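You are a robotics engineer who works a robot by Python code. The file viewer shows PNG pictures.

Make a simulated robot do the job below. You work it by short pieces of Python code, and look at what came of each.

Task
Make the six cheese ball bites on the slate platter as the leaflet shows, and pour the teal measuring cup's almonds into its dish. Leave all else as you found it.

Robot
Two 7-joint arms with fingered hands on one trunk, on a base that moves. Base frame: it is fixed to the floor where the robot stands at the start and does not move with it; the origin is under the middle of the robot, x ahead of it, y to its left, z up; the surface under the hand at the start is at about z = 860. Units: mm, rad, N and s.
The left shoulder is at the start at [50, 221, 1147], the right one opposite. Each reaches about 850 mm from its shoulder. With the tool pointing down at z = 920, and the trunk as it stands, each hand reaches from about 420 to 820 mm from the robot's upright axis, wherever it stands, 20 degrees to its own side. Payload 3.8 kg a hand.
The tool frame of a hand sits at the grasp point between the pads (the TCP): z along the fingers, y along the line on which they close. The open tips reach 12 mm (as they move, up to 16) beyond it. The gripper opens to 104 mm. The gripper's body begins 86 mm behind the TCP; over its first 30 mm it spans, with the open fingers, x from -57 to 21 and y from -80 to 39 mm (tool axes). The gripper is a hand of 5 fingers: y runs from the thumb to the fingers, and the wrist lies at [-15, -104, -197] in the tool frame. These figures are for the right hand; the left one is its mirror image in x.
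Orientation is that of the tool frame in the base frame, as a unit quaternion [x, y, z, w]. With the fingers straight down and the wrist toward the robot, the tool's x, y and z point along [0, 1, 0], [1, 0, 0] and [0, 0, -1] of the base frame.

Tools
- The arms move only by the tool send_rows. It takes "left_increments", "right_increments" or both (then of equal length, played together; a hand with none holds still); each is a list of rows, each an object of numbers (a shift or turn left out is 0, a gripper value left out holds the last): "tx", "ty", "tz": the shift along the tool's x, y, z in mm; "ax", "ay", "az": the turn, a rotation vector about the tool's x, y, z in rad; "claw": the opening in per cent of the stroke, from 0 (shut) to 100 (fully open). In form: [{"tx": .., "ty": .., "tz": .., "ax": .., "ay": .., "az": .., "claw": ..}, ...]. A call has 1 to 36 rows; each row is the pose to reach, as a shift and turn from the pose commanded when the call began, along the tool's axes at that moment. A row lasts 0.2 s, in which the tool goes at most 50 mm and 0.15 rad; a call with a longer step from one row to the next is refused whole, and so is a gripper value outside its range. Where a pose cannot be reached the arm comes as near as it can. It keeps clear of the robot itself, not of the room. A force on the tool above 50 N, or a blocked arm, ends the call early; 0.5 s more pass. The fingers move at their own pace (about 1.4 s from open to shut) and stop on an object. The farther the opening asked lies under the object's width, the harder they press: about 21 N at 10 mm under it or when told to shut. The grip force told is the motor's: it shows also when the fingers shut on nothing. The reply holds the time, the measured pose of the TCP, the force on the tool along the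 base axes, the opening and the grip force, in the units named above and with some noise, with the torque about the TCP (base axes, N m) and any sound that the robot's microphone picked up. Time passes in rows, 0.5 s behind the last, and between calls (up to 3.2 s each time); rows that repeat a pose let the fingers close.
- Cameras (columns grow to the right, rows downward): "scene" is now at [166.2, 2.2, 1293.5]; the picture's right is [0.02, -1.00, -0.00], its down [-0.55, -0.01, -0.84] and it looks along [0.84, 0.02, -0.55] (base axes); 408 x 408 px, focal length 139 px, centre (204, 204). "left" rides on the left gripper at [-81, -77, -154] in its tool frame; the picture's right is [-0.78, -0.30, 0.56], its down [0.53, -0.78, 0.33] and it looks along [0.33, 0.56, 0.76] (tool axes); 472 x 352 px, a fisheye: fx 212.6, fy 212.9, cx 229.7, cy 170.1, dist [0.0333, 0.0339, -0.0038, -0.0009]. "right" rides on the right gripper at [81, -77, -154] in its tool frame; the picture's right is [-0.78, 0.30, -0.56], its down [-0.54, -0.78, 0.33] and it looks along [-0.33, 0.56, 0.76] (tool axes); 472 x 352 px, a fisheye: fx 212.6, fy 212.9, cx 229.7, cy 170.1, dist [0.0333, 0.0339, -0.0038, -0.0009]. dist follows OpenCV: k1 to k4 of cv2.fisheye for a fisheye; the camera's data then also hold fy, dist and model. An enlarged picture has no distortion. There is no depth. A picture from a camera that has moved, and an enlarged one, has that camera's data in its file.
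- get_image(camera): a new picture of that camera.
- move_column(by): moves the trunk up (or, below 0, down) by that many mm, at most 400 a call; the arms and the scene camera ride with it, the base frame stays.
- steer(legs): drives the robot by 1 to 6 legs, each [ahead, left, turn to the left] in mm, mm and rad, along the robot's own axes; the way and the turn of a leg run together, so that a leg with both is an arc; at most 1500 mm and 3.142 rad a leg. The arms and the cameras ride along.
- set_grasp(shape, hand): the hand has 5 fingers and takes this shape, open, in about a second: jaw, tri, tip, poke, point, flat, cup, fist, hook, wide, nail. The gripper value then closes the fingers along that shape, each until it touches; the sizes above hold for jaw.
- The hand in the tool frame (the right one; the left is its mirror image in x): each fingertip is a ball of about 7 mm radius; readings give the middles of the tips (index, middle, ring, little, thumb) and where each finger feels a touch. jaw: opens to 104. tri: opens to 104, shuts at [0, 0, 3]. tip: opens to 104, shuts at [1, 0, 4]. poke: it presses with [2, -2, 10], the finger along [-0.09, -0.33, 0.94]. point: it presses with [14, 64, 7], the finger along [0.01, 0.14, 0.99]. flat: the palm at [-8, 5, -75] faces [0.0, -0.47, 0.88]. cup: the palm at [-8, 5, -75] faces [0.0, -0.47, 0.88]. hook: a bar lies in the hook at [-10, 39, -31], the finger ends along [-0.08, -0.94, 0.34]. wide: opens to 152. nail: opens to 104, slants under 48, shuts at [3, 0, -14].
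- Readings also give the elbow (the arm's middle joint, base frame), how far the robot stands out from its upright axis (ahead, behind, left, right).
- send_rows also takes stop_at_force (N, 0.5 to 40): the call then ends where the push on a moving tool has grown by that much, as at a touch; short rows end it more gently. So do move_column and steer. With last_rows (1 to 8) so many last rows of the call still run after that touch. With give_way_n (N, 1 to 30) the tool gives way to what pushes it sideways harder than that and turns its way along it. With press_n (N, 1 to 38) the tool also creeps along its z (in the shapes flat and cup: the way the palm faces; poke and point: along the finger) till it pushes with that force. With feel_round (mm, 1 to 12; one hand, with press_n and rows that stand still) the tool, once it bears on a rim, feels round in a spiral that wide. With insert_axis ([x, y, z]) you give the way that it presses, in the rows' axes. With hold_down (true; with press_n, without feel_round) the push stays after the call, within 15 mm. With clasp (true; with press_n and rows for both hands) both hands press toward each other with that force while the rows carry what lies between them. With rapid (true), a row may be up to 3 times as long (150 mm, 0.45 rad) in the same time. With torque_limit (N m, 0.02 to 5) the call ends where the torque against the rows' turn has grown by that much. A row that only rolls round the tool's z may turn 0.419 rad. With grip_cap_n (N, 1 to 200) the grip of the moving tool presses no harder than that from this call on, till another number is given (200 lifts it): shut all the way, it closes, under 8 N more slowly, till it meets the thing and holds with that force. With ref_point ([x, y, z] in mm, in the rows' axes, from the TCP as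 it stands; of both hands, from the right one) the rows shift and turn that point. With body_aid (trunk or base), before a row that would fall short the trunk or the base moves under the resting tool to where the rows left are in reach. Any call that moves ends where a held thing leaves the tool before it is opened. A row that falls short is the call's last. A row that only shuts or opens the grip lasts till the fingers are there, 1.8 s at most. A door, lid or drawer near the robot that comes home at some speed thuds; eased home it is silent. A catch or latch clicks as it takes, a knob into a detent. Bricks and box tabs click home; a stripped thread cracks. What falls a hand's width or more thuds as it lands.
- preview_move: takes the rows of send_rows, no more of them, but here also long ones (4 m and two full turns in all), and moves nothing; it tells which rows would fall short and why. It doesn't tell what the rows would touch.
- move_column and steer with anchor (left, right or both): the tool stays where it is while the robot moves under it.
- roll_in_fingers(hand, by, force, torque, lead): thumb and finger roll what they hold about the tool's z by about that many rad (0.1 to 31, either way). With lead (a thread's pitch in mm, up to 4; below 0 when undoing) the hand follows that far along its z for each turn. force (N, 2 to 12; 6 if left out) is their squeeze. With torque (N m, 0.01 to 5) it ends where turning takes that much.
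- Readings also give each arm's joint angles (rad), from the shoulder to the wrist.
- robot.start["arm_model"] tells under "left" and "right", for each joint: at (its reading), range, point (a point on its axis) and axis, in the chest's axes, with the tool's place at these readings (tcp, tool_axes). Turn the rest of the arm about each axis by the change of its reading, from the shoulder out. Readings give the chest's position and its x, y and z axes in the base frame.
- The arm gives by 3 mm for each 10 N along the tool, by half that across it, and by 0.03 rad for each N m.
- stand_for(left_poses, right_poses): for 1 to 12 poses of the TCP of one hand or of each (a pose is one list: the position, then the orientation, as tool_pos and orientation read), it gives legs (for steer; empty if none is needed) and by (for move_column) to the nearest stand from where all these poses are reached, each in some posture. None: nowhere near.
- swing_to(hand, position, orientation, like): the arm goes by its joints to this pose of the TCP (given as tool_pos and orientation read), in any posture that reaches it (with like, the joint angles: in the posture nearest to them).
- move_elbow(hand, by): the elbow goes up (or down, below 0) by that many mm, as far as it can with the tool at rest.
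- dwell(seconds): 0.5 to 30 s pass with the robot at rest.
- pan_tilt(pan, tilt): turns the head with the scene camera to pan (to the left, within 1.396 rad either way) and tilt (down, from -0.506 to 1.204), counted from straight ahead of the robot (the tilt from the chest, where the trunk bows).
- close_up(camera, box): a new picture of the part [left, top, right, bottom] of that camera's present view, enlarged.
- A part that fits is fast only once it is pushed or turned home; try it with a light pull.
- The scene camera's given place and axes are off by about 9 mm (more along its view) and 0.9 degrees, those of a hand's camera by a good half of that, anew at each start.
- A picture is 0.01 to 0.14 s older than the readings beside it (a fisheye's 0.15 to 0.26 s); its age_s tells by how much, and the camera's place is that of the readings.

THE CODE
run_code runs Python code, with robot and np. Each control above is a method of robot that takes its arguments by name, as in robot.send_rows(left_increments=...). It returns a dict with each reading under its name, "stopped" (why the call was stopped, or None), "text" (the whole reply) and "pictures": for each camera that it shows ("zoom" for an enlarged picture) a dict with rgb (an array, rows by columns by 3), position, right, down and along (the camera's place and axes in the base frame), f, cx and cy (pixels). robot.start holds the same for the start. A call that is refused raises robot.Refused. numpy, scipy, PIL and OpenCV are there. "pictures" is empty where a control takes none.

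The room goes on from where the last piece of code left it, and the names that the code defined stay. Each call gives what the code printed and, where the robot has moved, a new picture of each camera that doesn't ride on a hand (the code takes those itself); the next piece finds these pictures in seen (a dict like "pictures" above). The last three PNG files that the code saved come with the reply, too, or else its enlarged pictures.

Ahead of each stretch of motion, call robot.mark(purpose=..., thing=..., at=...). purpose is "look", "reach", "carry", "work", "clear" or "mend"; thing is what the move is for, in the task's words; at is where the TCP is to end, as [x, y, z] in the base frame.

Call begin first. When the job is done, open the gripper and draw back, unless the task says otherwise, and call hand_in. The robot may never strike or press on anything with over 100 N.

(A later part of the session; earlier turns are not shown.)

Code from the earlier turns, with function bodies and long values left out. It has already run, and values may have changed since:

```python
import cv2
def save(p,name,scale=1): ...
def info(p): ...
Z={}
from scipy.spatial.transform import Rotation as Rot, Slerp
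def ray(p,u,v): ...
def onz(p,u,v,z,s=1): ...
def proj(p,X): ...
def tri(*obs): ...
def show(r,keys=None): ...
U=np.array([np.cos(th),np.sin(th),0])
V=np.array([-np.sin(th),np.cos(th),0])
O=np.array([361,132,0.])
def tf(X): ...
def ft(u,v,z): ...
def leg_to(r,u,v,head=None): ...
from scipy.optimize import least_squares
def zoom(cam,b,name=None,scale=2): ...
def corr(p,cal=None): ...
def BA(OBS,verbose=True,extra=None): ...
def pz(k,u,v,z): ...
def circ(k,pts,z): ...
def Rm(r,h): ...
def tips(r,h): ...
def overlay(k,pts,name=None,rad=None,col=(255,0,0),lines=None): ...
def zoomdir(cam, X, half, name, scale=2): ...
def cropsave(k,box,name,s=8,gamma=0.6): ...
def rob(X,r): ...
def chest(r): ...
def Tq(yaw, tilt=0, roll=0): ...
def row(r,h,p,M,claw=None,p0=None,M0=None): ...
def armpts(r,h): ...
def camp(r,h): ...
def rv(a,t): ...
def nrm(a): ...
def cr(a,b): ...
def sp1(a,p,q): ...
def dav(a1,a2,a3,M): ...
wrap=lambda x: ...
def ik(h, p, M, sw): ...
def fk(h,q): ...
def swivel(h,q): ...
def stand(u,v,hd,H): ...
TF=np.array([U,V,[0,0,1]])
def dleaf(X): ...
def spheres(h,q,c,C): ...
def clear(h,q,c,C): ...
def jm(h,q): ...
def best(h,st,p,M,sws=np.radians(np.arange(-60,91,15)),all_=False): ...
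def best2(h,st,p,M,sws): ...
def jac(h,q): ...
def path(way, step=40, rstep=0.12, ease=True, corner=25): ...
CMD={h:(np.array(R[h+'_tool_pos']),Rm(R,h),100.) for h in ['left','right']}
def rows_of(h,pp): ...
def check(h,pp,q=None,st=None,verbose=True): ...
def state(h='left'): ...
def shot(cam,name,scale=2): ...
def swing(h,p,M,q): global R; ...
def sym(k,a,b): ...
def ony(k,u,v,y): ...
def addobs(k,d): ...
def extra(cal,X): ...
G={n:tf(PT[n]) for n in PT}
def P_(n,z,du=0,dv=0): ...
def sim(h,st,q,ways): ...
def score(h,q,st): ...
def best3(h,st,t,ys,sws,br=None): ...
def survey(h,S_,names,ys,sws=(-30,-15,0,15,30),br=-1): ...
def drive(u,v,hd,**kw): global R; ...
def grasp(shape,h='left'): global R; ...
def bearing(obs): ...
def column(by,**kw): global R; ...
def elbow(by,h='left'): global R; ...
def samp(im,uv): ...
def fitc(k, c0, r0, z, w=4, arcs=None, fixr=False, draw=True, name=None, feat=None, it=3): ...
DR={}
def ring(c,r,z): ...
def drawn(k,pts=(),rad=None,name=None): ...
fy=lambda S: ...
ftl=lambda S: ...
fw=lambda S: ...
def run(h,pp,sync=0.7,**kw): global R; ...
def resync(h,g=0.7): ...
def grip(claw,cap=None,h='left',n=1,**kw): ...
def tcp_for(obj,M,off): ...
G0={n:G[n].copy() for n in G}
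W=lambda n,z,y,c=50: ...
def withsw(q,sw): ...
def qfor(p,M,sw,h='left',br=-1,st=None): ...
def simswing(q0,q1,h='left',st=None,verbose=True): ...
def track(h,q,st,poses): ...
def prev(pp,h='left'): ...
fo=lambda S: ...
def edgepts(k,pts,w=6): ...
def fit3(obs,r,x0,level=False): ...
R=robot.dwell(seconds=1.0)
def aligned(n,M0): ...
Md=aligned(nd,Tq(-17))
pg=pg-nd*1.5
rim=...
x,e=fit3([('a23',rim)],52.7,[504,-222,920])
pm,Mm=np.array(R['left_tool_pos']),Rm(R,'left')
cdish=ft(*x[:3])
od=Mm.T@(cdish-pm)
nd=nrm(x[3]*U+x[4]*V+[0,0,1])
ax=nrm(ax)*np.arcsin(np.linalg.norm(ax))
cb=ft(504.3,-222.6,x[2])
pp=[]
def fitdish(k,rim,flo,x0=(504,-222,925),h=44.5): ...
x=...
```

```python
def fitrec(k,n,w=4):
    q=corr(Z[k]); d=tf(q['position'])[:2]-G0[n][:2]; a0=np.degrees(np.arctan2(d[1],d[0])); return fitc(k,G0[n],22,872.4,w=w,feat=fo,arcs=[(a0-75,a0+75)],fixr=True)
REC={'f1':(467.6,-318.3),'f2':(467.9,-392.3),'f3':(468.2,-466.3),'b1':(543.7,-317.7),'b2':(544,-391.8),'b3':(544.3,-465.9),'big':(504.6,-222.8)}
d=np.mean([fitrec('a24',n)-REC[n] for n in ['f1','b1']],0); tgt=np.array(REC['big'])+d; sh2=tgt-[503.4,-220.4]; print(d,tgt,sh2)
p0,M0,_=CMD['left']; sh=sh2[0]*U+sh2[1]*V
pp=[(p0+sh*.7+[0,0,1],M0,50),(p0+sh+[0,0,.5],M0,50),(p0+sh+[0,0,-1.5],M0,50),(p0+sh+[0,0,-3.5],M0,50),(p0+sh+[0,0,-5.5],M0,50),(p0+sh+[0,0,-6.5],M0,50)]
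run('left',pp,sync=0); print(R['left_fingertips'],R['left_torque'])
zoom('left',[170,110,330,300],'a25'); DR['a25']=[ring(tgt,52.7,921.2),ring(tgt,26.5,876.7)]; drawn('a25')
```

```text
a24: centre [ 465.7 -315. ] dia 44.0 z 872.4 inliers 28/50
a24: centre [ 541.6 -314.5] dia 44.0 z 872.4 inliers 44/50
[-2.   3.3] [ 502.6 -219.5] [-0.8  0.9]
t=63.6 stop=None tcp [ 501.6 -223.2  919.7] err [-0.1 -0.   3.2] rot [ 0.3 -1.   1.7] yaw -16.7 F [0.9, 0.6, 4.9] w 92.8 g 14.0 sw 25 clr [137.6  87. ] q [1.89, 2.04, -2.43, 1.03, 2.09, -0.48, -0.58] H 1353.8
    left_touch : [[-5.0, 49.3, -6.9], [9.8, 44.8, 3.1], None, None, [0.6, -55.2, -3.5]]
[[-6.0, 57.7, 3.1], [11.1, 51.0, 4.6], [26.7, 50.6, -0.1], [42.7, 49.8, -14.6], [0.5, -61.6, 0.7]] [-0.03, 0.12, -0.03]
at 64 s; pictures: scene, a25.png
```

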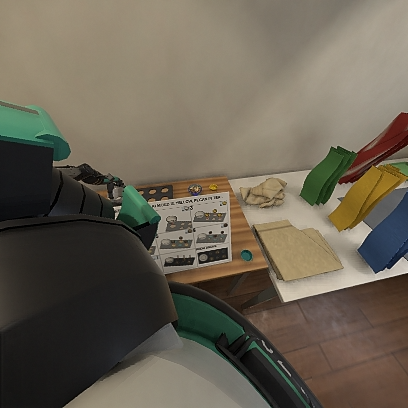

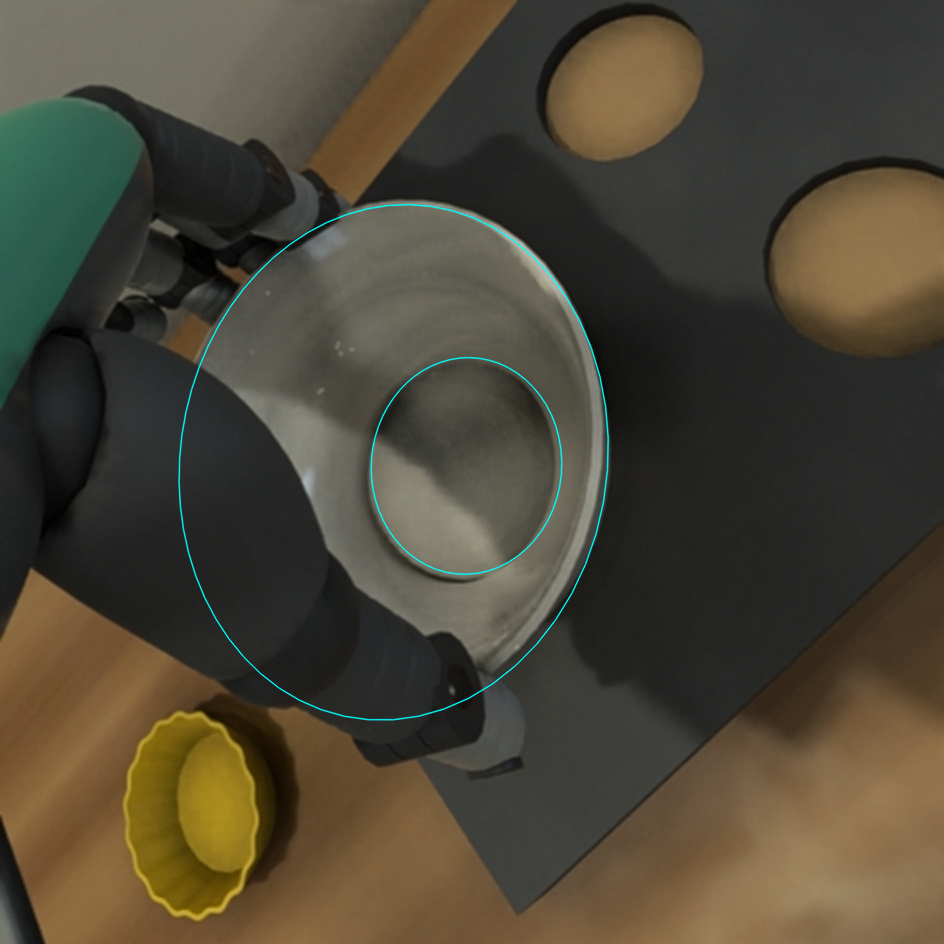

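```python
def autodish(k,x0):
    q=corr(Z[k]); im=cv2.GaussianBlur(Z[k]['rgb'].astype(np.float32),(0,0),.8)
x=fitdish('a25',[(360,203),(415,200),(480,216),(550,272),(592,350),(609,440),(598,520),(560,600),(497,668),(195,358),(235,292),(285,242)],[(367,470),(388,402),(467,357),(535,390),(557,460),(532,538),(458,581),(393,546)])
d=np.array([fitrec('a25',n)-REC[n] for n in ['f1','b1']]); print(d)
shot('left','a25f'); d=np.array([fitrec('a25f',n)-REC[n] for n in ['f1','b1','f2','b2']]); print(d, pz('a25',518,912,872.4),G0['pFL'])
zoomdir('scene',P_('big',900),18,'s25'); drawn('a25')
```

```text
rim [ 502.8 -220.5  924.1] lean [ 0. -0.] foot [ 501.6 -219.2  870.5] rms 0.39
a25: centre [ 467.5 -317.1] dia 44.0 z 872.4 inliers 30/50
a25: centre [ 543.8 -316.7] dia 44.0 z 872.4 inliers 43/50
[[-0.1  1.2]
 [ 0.1  1. ]]
a25f: centre [ 468.1 -316.9] dia 44.0 z 872.4 inliers 40/50
a25f: centre [ 544.  -316.6] dia 44.0 z 872.4 inliers 45/50
a25f: centre [ 467.8 -391.6] dia 44.0 z 872.4 inliers 49/50
a25f: centre [ 544.2 -391.1] dia 44.0 z 872.4 inliers 43/50
[[ 0.5  1.4]
 [ 0.3  1.1]
 [-0.1  0.7]
 [ 0.2  0.7]] [ 425.1 -162.5  872.4] [ 424.7 -164.1  872.3]
at 64 s; pictures: a25f.png, s25.png, a25.png
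```

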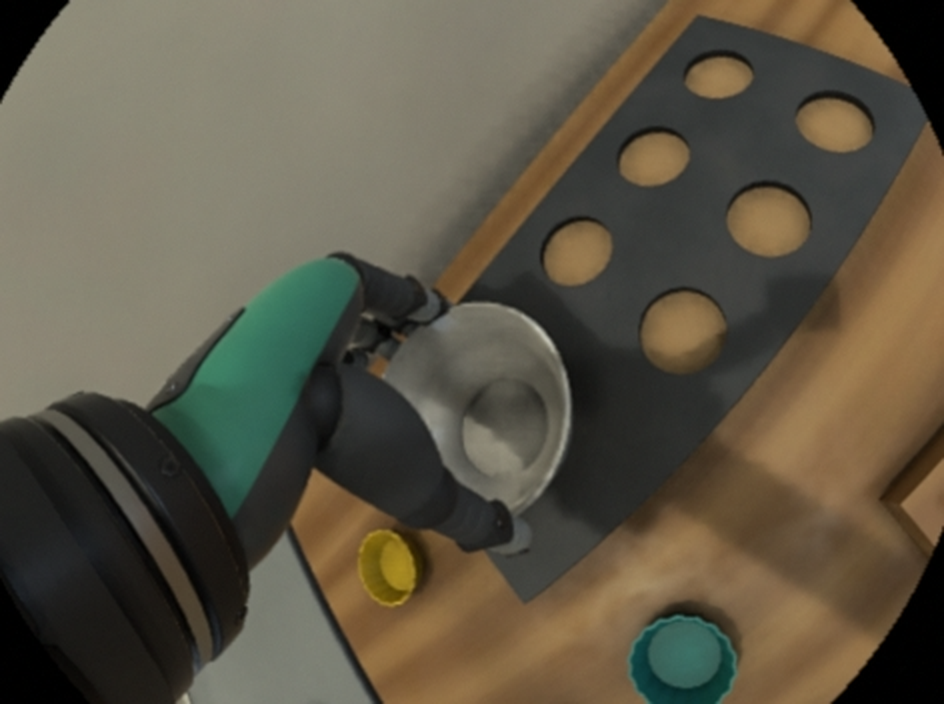

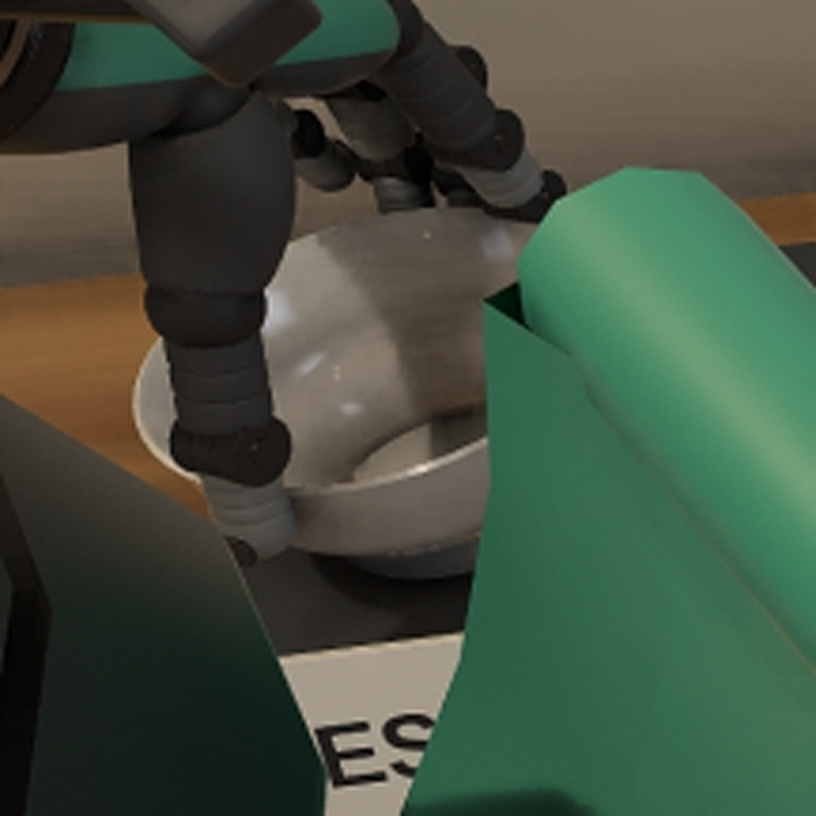

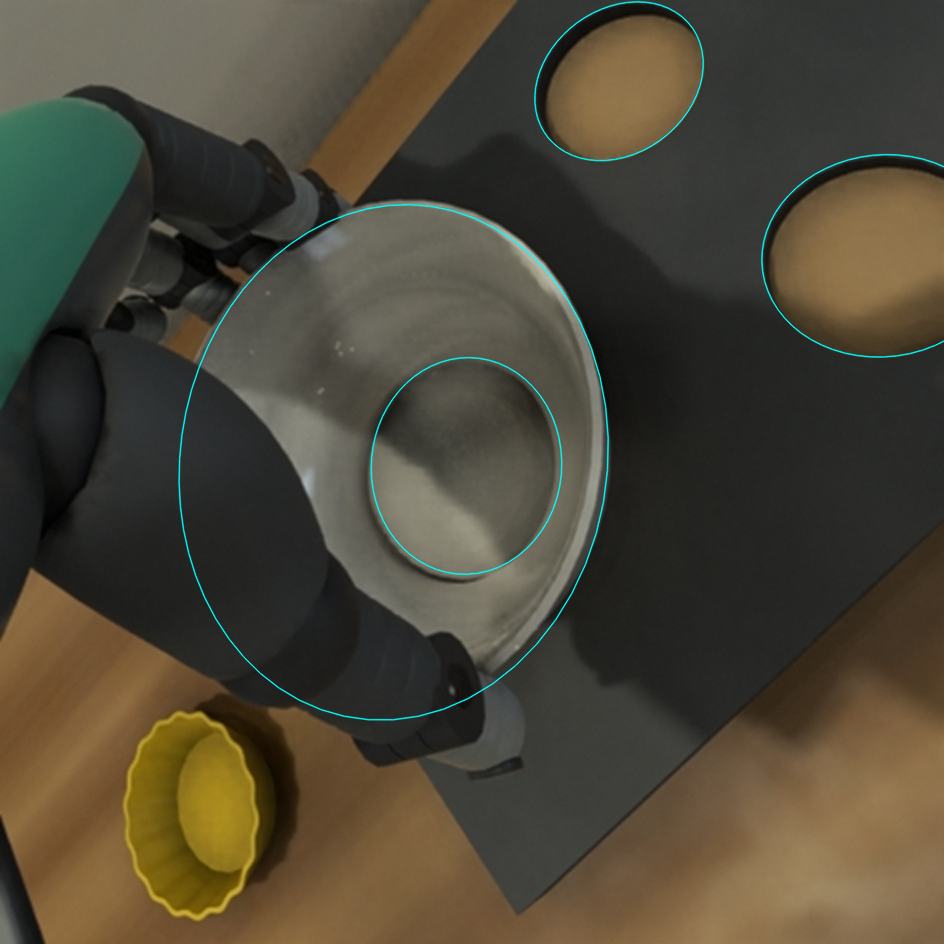

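```python
p0,M0,_=CMD['left']; sh=3.0*U-2.2*V
pp=[(p0+[0,0,4.5],M0,50),(p0+sh+[0,0,4.5],M0,50),(p0+sh+[0,0,3.5],M0,50),(p0+sh+[0,0,1.5],M0,50),(p0+sh+[0,0,-.5],M0,50),(p0+sh+[0,0,-2],M0,50),(p0+sh+[0,0,-2.3],M0,50)]
run('left',pp,sync=0); print(R['left_fingertips'],R['left_torque'])
zoom('left',[170,110,330,300],'a26'); d=np.mean([fitrec('a26',n)-REC[n] for n in ['f1','b1']],0); tgt=REC['big']+d; DR['a26']+=[ring(tgt,52.7,921.2),ring(tgt,26.5,876.7)]; drawn('a26'); zoomdir('scene',P_('big',900),18,'s26')
```

```text
t=65.4 stop=None tcp [ 504.9 -225.3  915.5] err [0.1 0.  1.3] rot [ 3.  -0.8 -1.2] yaw -16.9 F [0.2, 0.5, -0.2] w 91.4 g 14.3 sw 25 clr [133.2  84.2] q [1.92, 2.03, -2.47, 1.01, 2.09, -0.47, -0.58] H 1353.6
    left_touch : [[-5.5, 49.3, -8.5], [9.9, 45.6, 3.4], None, None, [-0.1, -54.1, -3.8]]
[[-5.9, 54.7, 3.4], [10.2, 51.1, 4.7], [26.7, 50.6, -0.1], [42.7, 49.8, -14.6], [-0.3, -60.5, 1.1]] [0.03, 0.0, 0.0]
a26: centre [ 468.8 -317.4] dia 44.0 z 872.4 inliers 30/50
a26: centre [ 544.9 -317.1] dia 44.0 z 872.4 inliers 42/50
at 65 s; pictures: scene, a26.png, s26.png
```

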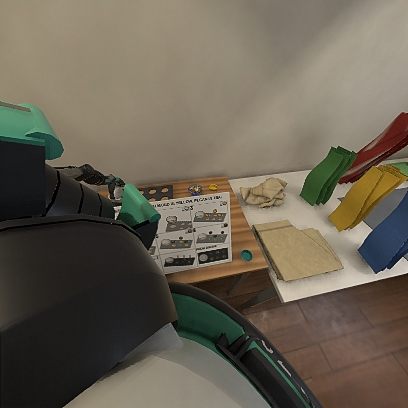

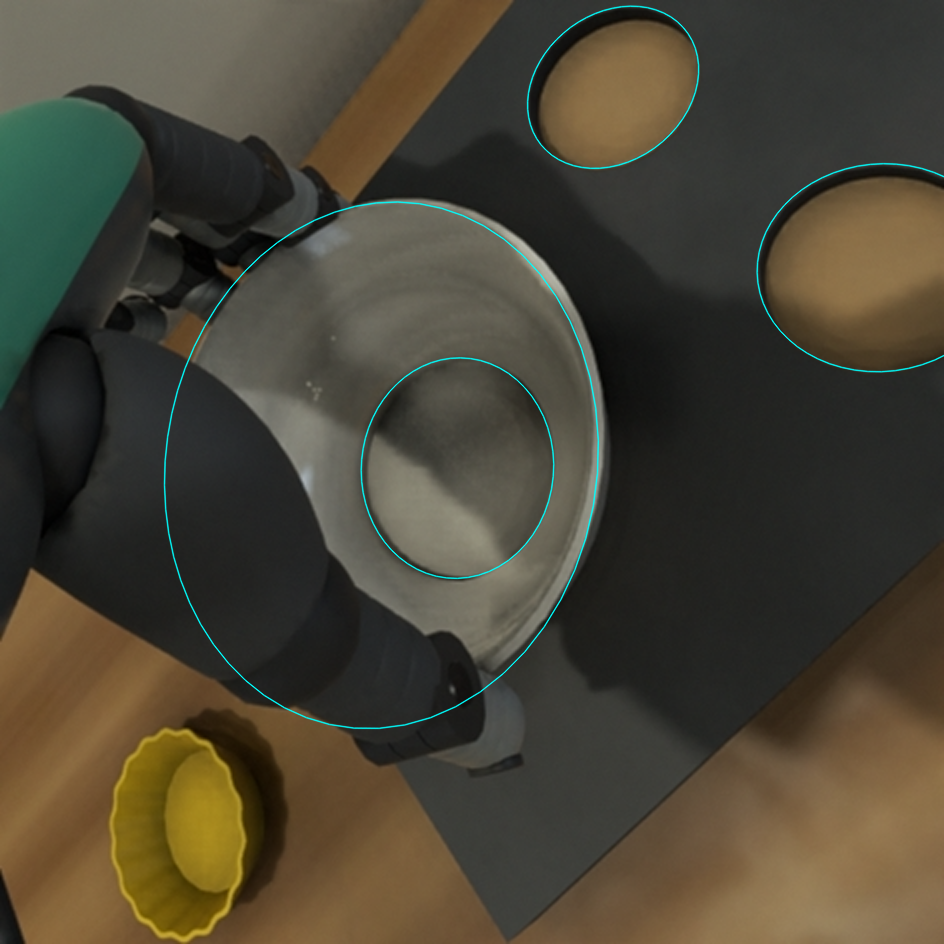

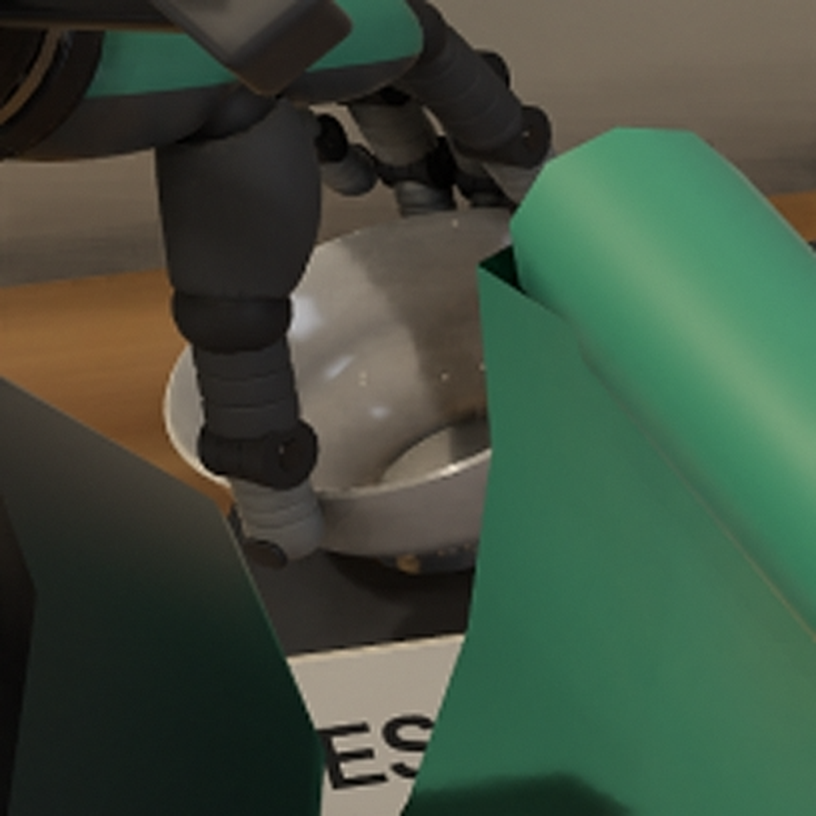

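```python
robot.mark(purpose='clear',thing='dish',at=ft(490,-250,1000).tolist())
p0,M0,_=CMD['left']
pp=[(p0,M0,84)]+path([(p0,M0,84),(p0+[0,0,50],M0,84),(ft(485,-270,1005),Tq(-30),84)],step=34); check('left',pp)
run('left',pp); grasp('tri')
shot('left','a27f'); zoomdir('left',P_('big',900),75,'a27'); DR['a27']=[ring(REC['big'],52.7,921.2),ring(REC['big'],26.5,876.7)]; drawn('a27'); zoomdir('scene',np.array(R['left_tool_pos'])+[0,0,20],40,'s27')
```

```text
rows 6 leaflet 132@0 wall 84 jointmargin 0.09(j3) swivel [25, 25, 26, 20, 17, 15]->15 q [1.66, 2.21, -2.03, 1.37, 2.01, -0.61, -0.66]
t=68.3 stop=None tcp [ 486.  -269.2 1005.1] err [1.  0.8 0.1] rot [ 0.2  2.8 -4.3] yaw -30.2 F [0.2, 0.4, 0.4] w 127.0 g 0.0 sw 16 clr [145.  100.7] q [1.64, 2.21, -2.03, 1.36, 2.04, -0.6, -0.67] H 1353.7
tri 103.9 [[-7.9, 59.5, 2.7], [8.7, 58.7, 4.6], [25.1, -6.7, -51.1], [37.0, -9.3, -57.5], [0.0, -59.9, 2.1]]
at 69 s; pictures: scene, a27f.png, a27.png, s27.png
```

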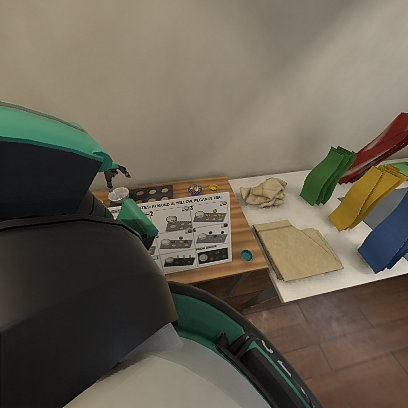

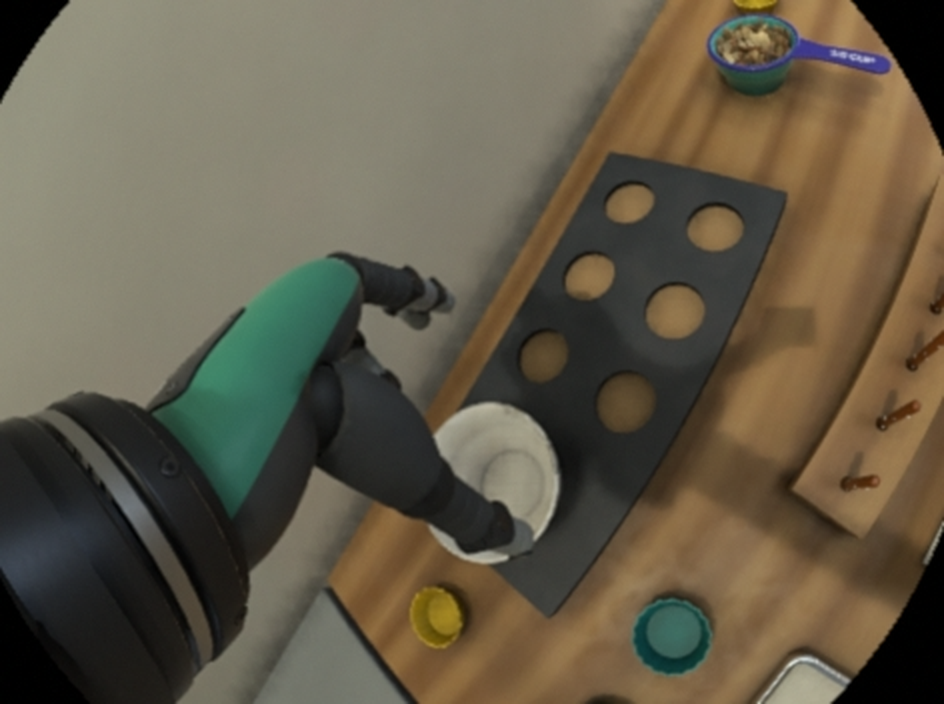

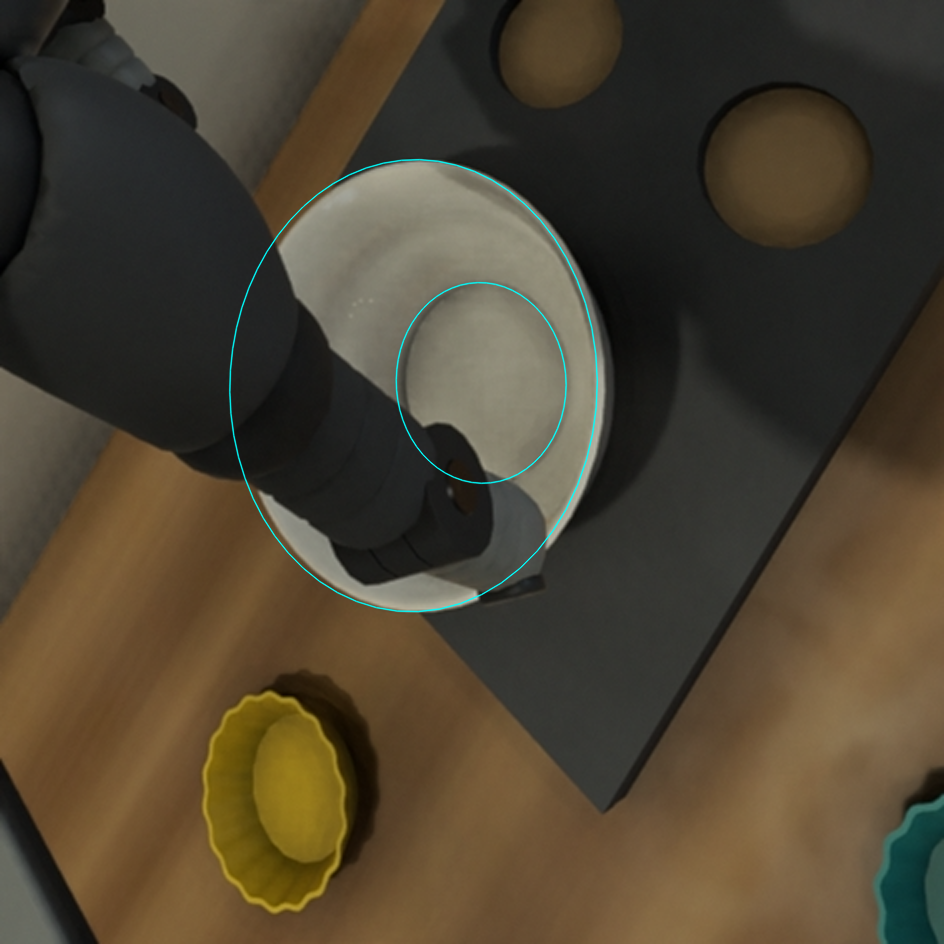

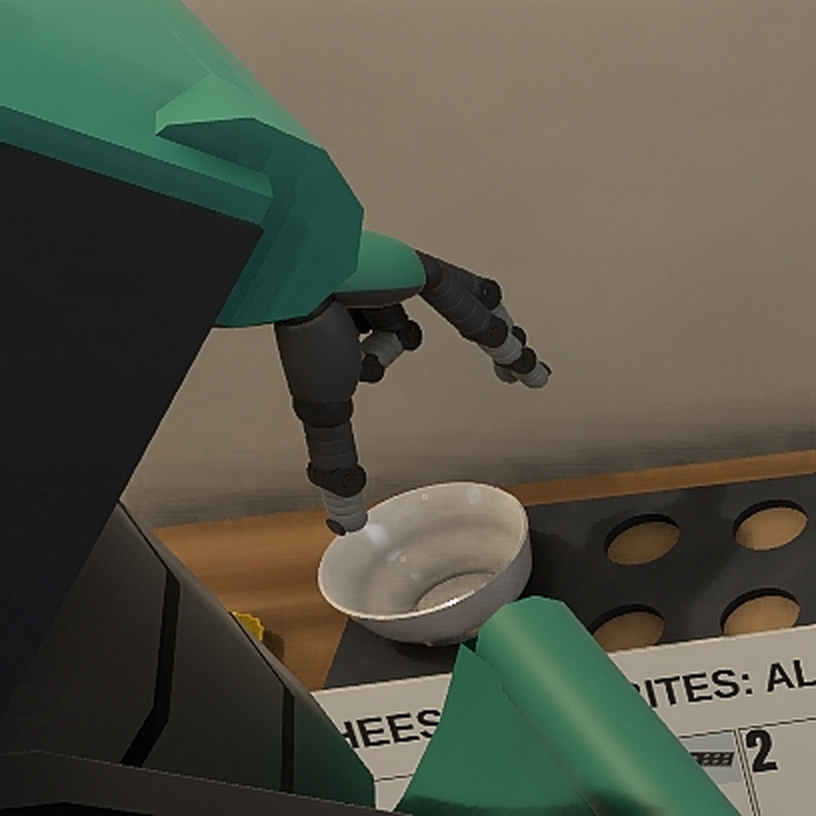

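```python
def settle(pp):
    if len(pp)<2: return pp+pp[-1:]
    (a,Ma,_),(b,Mb,c)=pp[-2],pp[-1]; return pp[:-1]+[(b+(a-b)*.12,Slerp([0,1],Rot.from_matrix([Mb,Ma]))(.12).as_matrix(),c),pp[-1]]
for n in G: G[n]=G0[n].copy()
G['Y3'][:2]=[310.5,-676.7]
robot.mark(purpose='reach',thing='yellow case',at=P_('Y3',875).tolist())
for way in ([(ft(420,-520,1010),Tq(-85),62),W('Y3',985,-118,62),W('Y3',925,-120,62)],):
    pp=settle(path([CMD['left']]+way)); Q=check('left',pp); prev(pp)
    check('left',path([pp[-1],W('Y3',875,-120,62)]),Q[-1])
X,r_=spheres('left',Q[-1],*chest(R)); print(np.round(dleaf(X)-r_))
```

```text
rows 17 leaflet 33@16 wall 104 jointmargin 0.24(j3) swivel [15, 13, 11, 10, 11, 13, 18, 28, 30]->30 q [1.61, 1.35, -2.31, 1.57, 2.5, -0.64, -1.6]
   preview: ['every row is in reach']
rows 3 leaflet 26@2 wall 235 jointmargin 0.15(j5) swivel [33, 36, 37]->37 q [1.4, 1.23, -2.25, 1.43, 2.71, -0.58, -1.81]
[211. 184. 169. 168. 177. 162. 148. 135. 132. 123. 116. 112. 110. 112. 116. 121. 132. 115. 102.  33.  63.  82.  92.  83.  64.  94.  46.  79.  74.  79.  33.
  77.  53.]
at 69 s; pictures: scene
```

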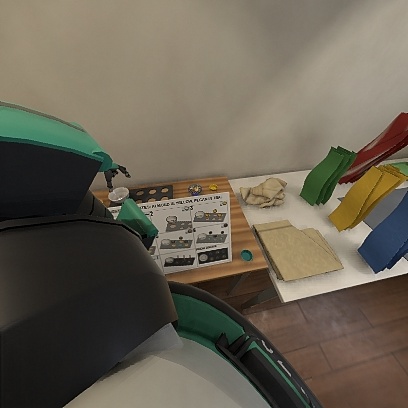

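```python
run('left',pp); print(R['left_fingertips'])
def fitcase(k,c0,z,w=5):
    # the bright rim line of a case
    q=corr(Z[k]); im=cv2.GaussianBlur(Z[k]['rgb'].astype(np.float32),(0,0),.7); c=np.array(c0[:2],float); r=24.8; an=np.radians(np.arange(0,360,3.)); D=np.c_[np.cos(an),np.sin(an)]
    # coarse: best ridge score over a grid of centres
    def ridge(c,rr):
        P=c+rr[None,:,None]*D[:,None,:]; S=samp(im,proj(q,O+P[...,0:1]*U+P[...,1:2]*V+[0,0,z])); g=S[...,1]; n=11
        return P[:,n:-n],np.minimum(g[:,n:-n]-g[:,:-2*n],g[:,n:-n]-g[:,2*n:])/(g[:,n:-n]+15)
    rr=r+np.arange(-2.1,2.11,.1); sc={}
    for du in np.arange(-w,w+.1,1):
        for dv in np.arange(-w,w+.1,1): sc[(du,dv)]=np.clip(ridge(c+[du,dv],rr)[1].max(1),0,.2).sum()
    c=c+max(sc,key=sc.get)
    for i in range(2):
        P,s_=ridge(c,r+np.arange(-2.9,2.91,.1)); j=s_.argmax(1); ok=s_.max(1)>.04; E=P[np.arange(len(an)),j][ok]
        s=least_squares(lambda x:np.r_[np.linalg.norm(E-x[:2],axis=1)-x[2],(x[2]-24.8)*3],[*c,r],loss='soft_l1',f_scale=.7); c=s.x[:2]
    print(f'{k}: case centre {np.round(c,1)} dia {2*s.x[2]:.1f} pts {len(E)}'); DR.setdefault(k,[]).append(ring(c,s.x[2],z)); return c
zoomdir('left',P_('Y3',874),55,'a28'); c=fitcase('a28',G['Y3'],874); drawn('a28',tips(R,'left')[[0,1,4]],7)
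print(fitcase('a8',G['Y3'],874),fitcase('a8',G['Y2'],874),fitcase('a27',G['Y1'],874))
```

```text
t=72.9 stop=None tcp [ 310.  -675.7  926.2] err [-0.5  1.   1.2] rot [-2.2 -1.8 -1.1] yaw -120.1 F [-0.1, -0.4, -0.1] w 65.2 g 0.0 sw 28 clr [ 32.2 232.9] q [1.52, 1.37, -2.2, 1.58, 2.45, -0.65, -1.57] H 1353.7
[[-8.5, 38.5, 4.6], [8.5, 38.7, 3.9], [24.0, -7.0, -55.3], [35.9, -7.5, -62.0], [1.0, -39.2, 2.8]]
a28: case centre [ 308.  -676.4] dia 47.7 pts 120
a8: case centre [ 307.8 -676.3] dia 48.0 pts 120
a8: case centre [ 514.4 -764.8] dia 47.4 pts 91
a27: case centre [493.3 -95.1] dia 47.5 pts 120
[ 307.8 -676.3] [ 514.4 -764.8] [493.3 -95.1]
at 73 s; pictures: scene, a28.png
```

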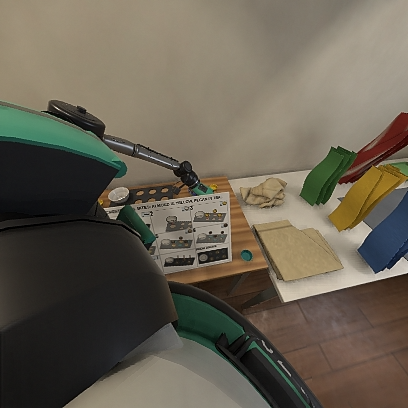

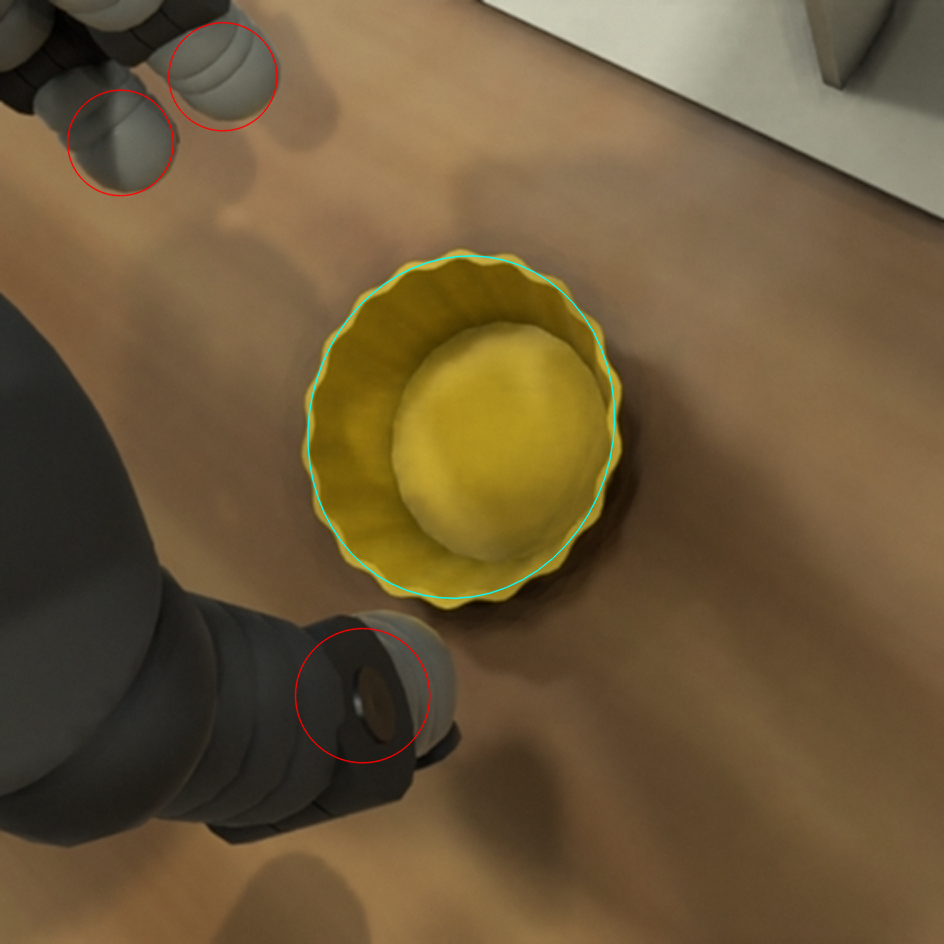

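```python
def down_to(p,M,claw,dzs=(22,9,2.5,0)): return [(np.array(p)+[0,0,d],M,claw) for d in dzs]
M=Tq(-120); pg=ft(308,-676.4,875.5)
pp=down_to(pg,M,62,(34,18,7,2,0))+[(pg,M,30)]; check('left',pp)
run('left',pp,grip_cap_n=6); print(R['left_fingertips'])
zoom('left',[200,130,320,250],'a29'); fitcase('a29',(308,-676.4),874); drawn('a29',tips(R,'left')[[0,1,4]],7)
```

```text
rows 6 leaflet 24@4 wall 236 jointmargin 0.22(j5) swivel [30, 32, 34, 34, 34, 34]->34 q [1.34, 1.25, -2.16, 1.44, 2.64, -0.59, -1.77]
t=75.5 stop=None tcp [ 308.7 -676.9  877.6] err [ 0.7 -0.5  2.1] rot [-2.2 -1.8  0.9] yaw -119.9 F [0.8, 0.2, 0.0] w 40.5 g 5.7 sw 31 clr [ 25.5 236.3] q [1.19, 1.28, -1.98, 1.44, 2.54, -0.61, -1.71] H 1355.9
    left_touch : [[-8.1, 21.6, 0.1], [7.3, 20.3, 0.6], None, None, [-0.6, -24.0, -0.8]]
[[-8.2, 25.5, 4.2], [9.0, 25.7, 3.2], [25.3, -7.2, -60.2], [36.4, -6.6, -66.5], [0.7, -29.6, 2.9]]
a29: case centre [ 306.4 -675.9] dia 47.9 pts 91
at 75 s; pictures: scene, a29.png
```

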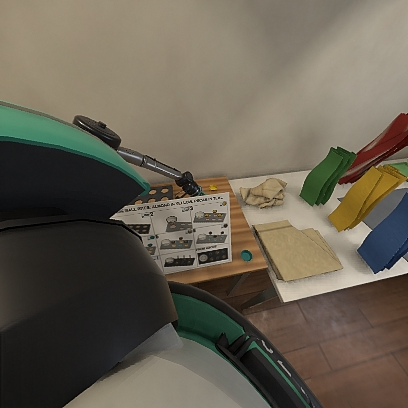

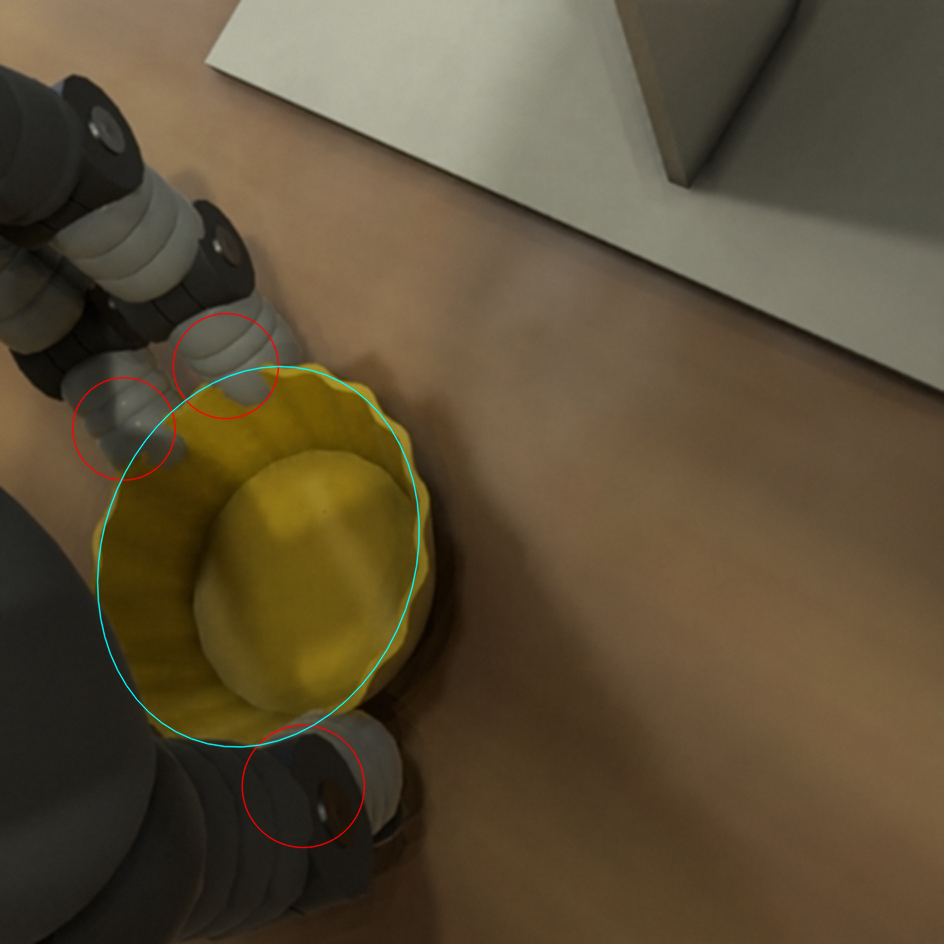

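```python
for z in (858,860,862,864): print(z,circ('a28',[(394,440),(420,372),(510,323),(580,345),(490,561),(430,535)],z))
np.set_printoptions(precision=2)
def fitrf(k,rim,flo,x0,rr=24.0,rf=17.6,h=13):
    def f(x):
        n=nrm(x[3]*U+x[4]*V+[0,0,1]); out=[]
        for pts,r,c in ((rim,rr,ft(*x[:3])),(flo,rf,ft(*x[:3])-n*h)):
            for u,v in pts:
                o,d=ray(corr(Z[k]),u/2,v/2); X=o+d*((c-o)@n)/(d@n); out.append(np.linalg.norm(X-c)-r)
        return np.r_[out,x[3:]*5]
    s=least_squares(f,[*x0,0,0]); x=s.x; print('rim',x[:3],'lean',x[3:],'rms',s.fun.std().round(2),'in tool',Rm(R,'left').T@(ft(*x[:3])-R['left_tool_pos'])); return x
fitrf('a29',[(300,368),(345,386),(385,416),(412,465),(426,540),(418,595),(390,665),(355,708),(100,535),(112,500),(155,728),(200,738)],[(196,600),(225,505),(320,450),(395,480),(290,713),(230,688)],(308,-676,877))
np.set_printoptions(precision=1)
for k,n in (('a26','f1'),('a26','b1')):
    q=corr(Z[k]); d=tf(q['position'])[:2]-G0[n][:2]; a0=np.degrees(np.arctan2(-d[1],-d[0]))
    for z in (865,866.5,868): fitc(k,np.array(REC[n])+[1,.7],22,z,w=4,feat=fo,arcs=[(a0-70,a0+70)],fixr=True,draw=False)
```

```text
858 (array([ 307.9, -676.6]), np.float64(35.6), array([ 0.3, -0.2, -0.4,  0.4, -0.3,  0.1]))
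860 (array([ 307.6, -675.6]), np.float64(35.3), array([ 0.3, -0.2, -0.4,  0.4, -0.3,  0.1]))
862 (array([ 307.4, -674.6]), np.float64(35.0), array([ 0.3, -0.2, -0.4,  0.4, -0.3,  0.1]))
864 (array([ 307.2, -673.6]), np.float64(34.7), array([ 0.3, -0.2, -0.4,  0.4, -0.3,  0.1]))
rim [ 306.46 -674.48  874.94] lean [-0.03  0.  ] rms 0.4 in tool [-3.18 -0.97  2.65]
a26: centre [ 468.4 -317.3] dia 44.0 z 865 inliers 39/47
a26: centre [ 467.9 -317. ] dia 44.0 z 866.5 inliers 39/47
a26: centre [ 467.4 -316.7] dia 44.0 z 868 inliers 39/47
a26: centre [ 544.8 -317.2] dia 44.0 z 865 inliers 47/47
a26: centre [ 543.7 -316.9] dia 44.0 z 866.5 inliers 47/47
a26: centre [ 542.7 -316.6] dia 44.0 z 868 inliers 46/47
at 75 s; pictures: none, as the robot has not moved
```

```python
fitrf('a29',[(300,368),(345,386),(385,416),(412,465),(426,540),(418,595),(390,665),(355,708),(100,535),(112,500),(155,728),(200,738)],[(196,600),(225,505),(320,450),(395,480),(290,713),(230,688)],(308,-676,877),h=15.3)
robot.mark(purpose='carry',thing='yellow case',at=ft(*REC['f3'],884).tolist())
oc=np.array([-1.5,-1,0]); M=Tq(-72); ph=tcp_for(ft(*REC['f3'],903),M,oc); p0,M0,c0=CMD['left']
pp=settle(path([CMD['left'],(p0+[0,0,45],M0,30),(ft(350,-630,948),Tq(-112),30),(ph+[0,0,35],M,30),(ph,M,30)],step=36)); check('left',pp); prev(pp)
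run('left',pp); print(R['left_fingertips'])
zoom('left',[200,130,340,270],'a30'); DR['a30']=[ring(REC[n],22,872.4) for n in ['f3','f2','b3']]; drawn('a30')
```

```text
rim [ 306.6 -675.3  874. ] lean [-0.  0.] rms 0.31 in tool [-2.6 -0.3  3.6]
rows 13 leaflet 27@0 wall 118 jointmargin 0.01(j3) swivel [29, 25, 27, 31, 35, 39, 39]->39 q [1.75, 1.68, -2.56, 1.24, 2.85, -0.56, -1.61]
   preview: ['every row is in reach']
t=80.6 stop=None tcp [ 470.8 -466.2  902.3] err [ 0.9  0.6 -0.7] rot [-0.7  1.9  4.6] yaw -71.7 F [0.1, -0.1, 0.0] w 37.8 g 6.4 sw -16 clr [ 17.5 116.7] q [-0.48, 0.94, 0.48, 1.18, 1.7, -0.96, -1.18] H 1355.7
    left_touch : [[-7.9, 21.0, 1.3], [8.3, 20.8, 2.3], None, None, [-0.5, -24.3, -1.1]]
[[-9.1, 25.6, 3.9], [9.4, 24.6, 4.9], [25.0, -4.5, -65.8], [37.0, -4.4, -70.4], [0.7, -29.6, 2.9]]
at 81 s; pictures: scene, a30.png
```

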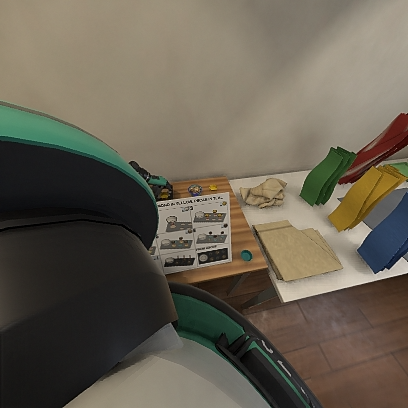

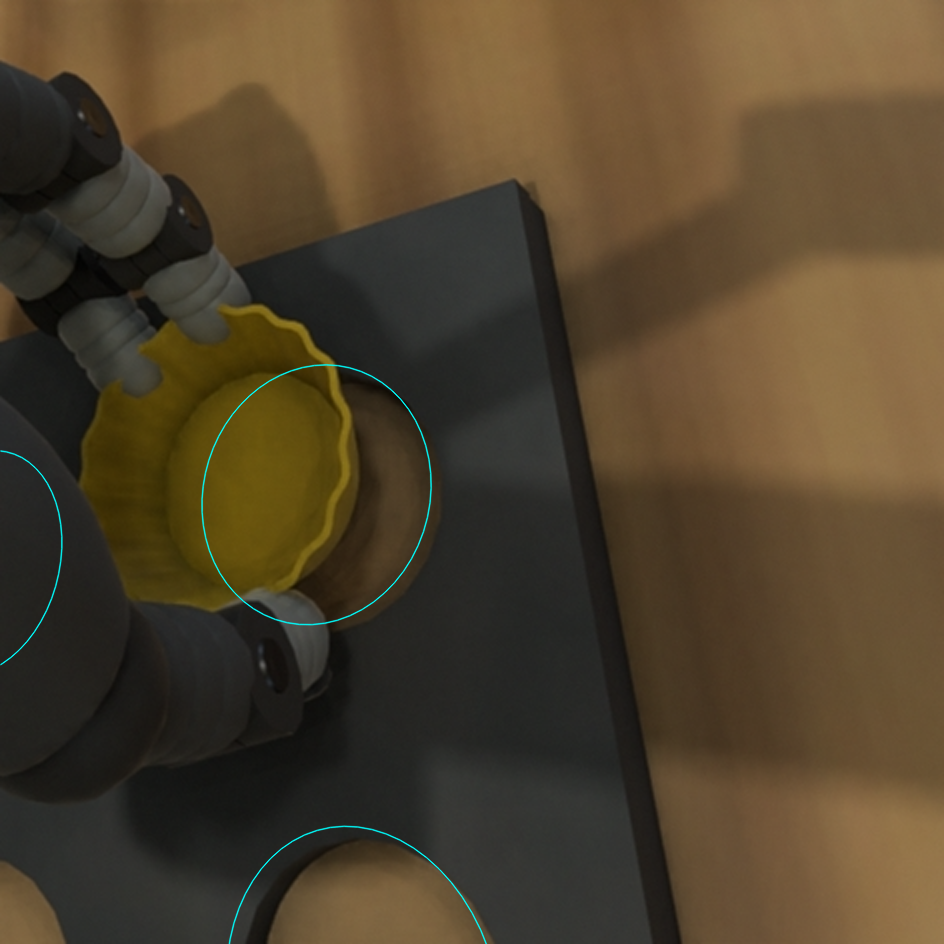

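```python
def sweep(p,M,sws=(-30,-20,-10,0,10,20,30,40),st=None,br=-1):
    st=st or chest(R)
    for b in sorted(best('left',st,p,M,sws=np.radians(sws),all_=True),key=lambda b:(b[4][1]>1.57,b[1])):
        if np.sign(b[4][5])==br or br==0:
            P=fk('left',b[4])[2]; print(b[1],'clr',round(b[2]),'elbow z',round((st[0]+st[1]@P[3])[2]),np.round(b[4],2).tolist(),'margin',jm('left',b[4]).min().round(2))
print(R['left_elbow']); sweep(CMD['left'][0]+[0,0,-18],CMD['left'][1])
print('Y2'); sweep(ft(514.4,-764.8,876),Tq(-35)); print('b2'); sweep(ft(*REC['b2'],884),Tq(-35))
```

```text
[600.1, -74.3, 1201.2]
-30 clr -17 elbow z 1168 [-0.33, 0.81, 0.55, 1.12, 1.5, -1.06, -1.22] margin 0.82
-20 clr 1 elbow z 1188 [-0.4, 0.9, 0.46, 1.12, 1.65, -0.97, -1.22] margin 0.75
-10 clr 20 elbow z 1208 [-0.47, 0.99, 0.37, 1.12, 1.81, -0.89, -1.23] margin 0.68
0 clr 39 elbow z 1229 [-0.53, 1.08, 0.28, 1.12, 1.99, -0.8, -1.27] margin 0.62
10 clr 58 elbow z 1250 [-0.58, 1.18, 0.18, 1.12, 2.18, -0.73, -1.33] margin 0.57
20 clr 75 elbow z 1270 [-0.62, 1.27, 0.07, 1.12, 2.4, -0.66, -1.42] margin 0.46
30 clr 92 elbow z 1289 [-0.61, 1.37, -0.08, 1.12, 2.65, -0.61, -1.54] margin 0.21
Y2
-30 clr -6 elbow z 1179 [0.59, 0.72, -0.55, 0.85, 0.7, -0.67, 0.34] margin 0.82
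-20 clr 16 elbow z 1193 [0.65, 0.79, -0.75, 0.85, 0.79, -0.63, 0.43] margin 0.82
-10 clr 37 elbow z 1208 [0.74, 0.84, -0.97, 0.85, 0.89, -0.58, 0.51] margin 0.82
0 clr 54 elbow z 1224 [0.84, 0.87, -1.2, 0.85, 0.98, -0.52, 0.58] margin 0.82
10 clr 70 elbow z 1239 [0.96, 0.89, -1.45, 0.85, 1.08, -0.46, 0.66] margin 0.82
20 clr 86 elbow z 1254 [1.08, 0.89, -1.7, 0.85, 1.17, -0.4, 0.73] margin 0.82
30 clr 99 elbow z 1268 [1.19, 0.87, -1.95, 0.85, 1.27, -0.34, 0.79] margin 0.62
40 clr 108 elbow z 1281 [1.3, 0.83, -2.18, 0.85, 1.38, -0.27, 0.85] margin 0.38
b2
-30 clr -5 elbow z 1177 [-0.29, 0.86, 0.59, 0.95, 1.32, -0.79, -0.7] margin 0.86
-20 clr 13 elbow z 1193 [-0.36, 0.93, 0.49, 0.95, 1.46, -0.71, -0.68] margin 0.79
-10 clr 31 elbow z 1210 [-0.43, 1.0, 0.38, 0.95, 1.61, -0.64, -0.68] margin 0.73
0 clr 46 elbow z 1228 [-0.48, 1.08, 0.28, 0.95, 1.78, -0.56, -0.69] margin 0.67
10 clr 62 elbow z 1246 [-0.52, 1.17, 0.16, 0.95, 1.98, -0.49, -0.74] margin 0.63
20 clr 76 elbow z 1263 [-0.55, 1.25, 0.03, 0.95, 2.22, -0.43, -0.82] margin 0.61
30 clr 90 elbow z 1279 [-0.53, 1.33, -0.13, 0.95, 2.5, -0.37, -0.96] margin 0.36
40 clr 103 elbow z 1293 [-0.42, 1.42, -0.4, 0.95, 2.84, -0.34, -1.16] margin 0.02
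-30 clr -5 elbow z 1177 [2.85, 2.29, -2.56, 0.95, 1.32, -0.79, -0.7] margin 0.01
at 81 s; pictures: none, as the robot has not moved
```

```python
elbow(45); resync('left')
zoom('left',[200,130,370,330],'a31')
print(fitrec('a31','f2')-REC['f2'])
q=corr(Z['a31']); d=tf(q['position'])[:2]-G0['f3'][:2]; a0=np.degrees(np.arctan2(d[1],d[0])); cr_=fitc('a31',REC['f3'],22,872.4,w=4,feat=fo,arcs=[(a0-50,a0+50)],fixr=True)
tz=tf(R['left_tool_pos']); cc=fitcase('a31',tz[:2]+(TF@(CMD['left'][1]@oc))[:2],tz[2]-2.5); drawn('a31')
```

```text
t=81.6 stop=None tcp [ 470.8 -466.2  902.1] err [ 0.3  0.2 -0.4] rot [ 2.2 -0.3  2.3] yaw -71.7 F [-0.7, 0.0, -0.1] w 38.1 g 5.8 sw 3 clr [ 54.8 116.9] q [-0.63, 1.12, 0.35, 1.18, 2.02, -0.79, -1.24] H 1355.5
    left_touch : [[-7.5, 22.9, 1.2], [7.1, 21.2, 1.2], None, None, [-1.0, -24.3, -0.8]]
elbow [ 173.6 -268.8 1245. ]
a31: centre [ 465.5 -390.3] dia 44.0 z 872.4 inliers 40/50
[-2.4  2. ]
a31: centre [ 466.  -464.2] dia 44.0 z 872.4 inliers 33/34
a31: case centre [ 470.5 -467.7] dia 47.2 pts 71
at 82 s; pictures: scene, a31.png
```

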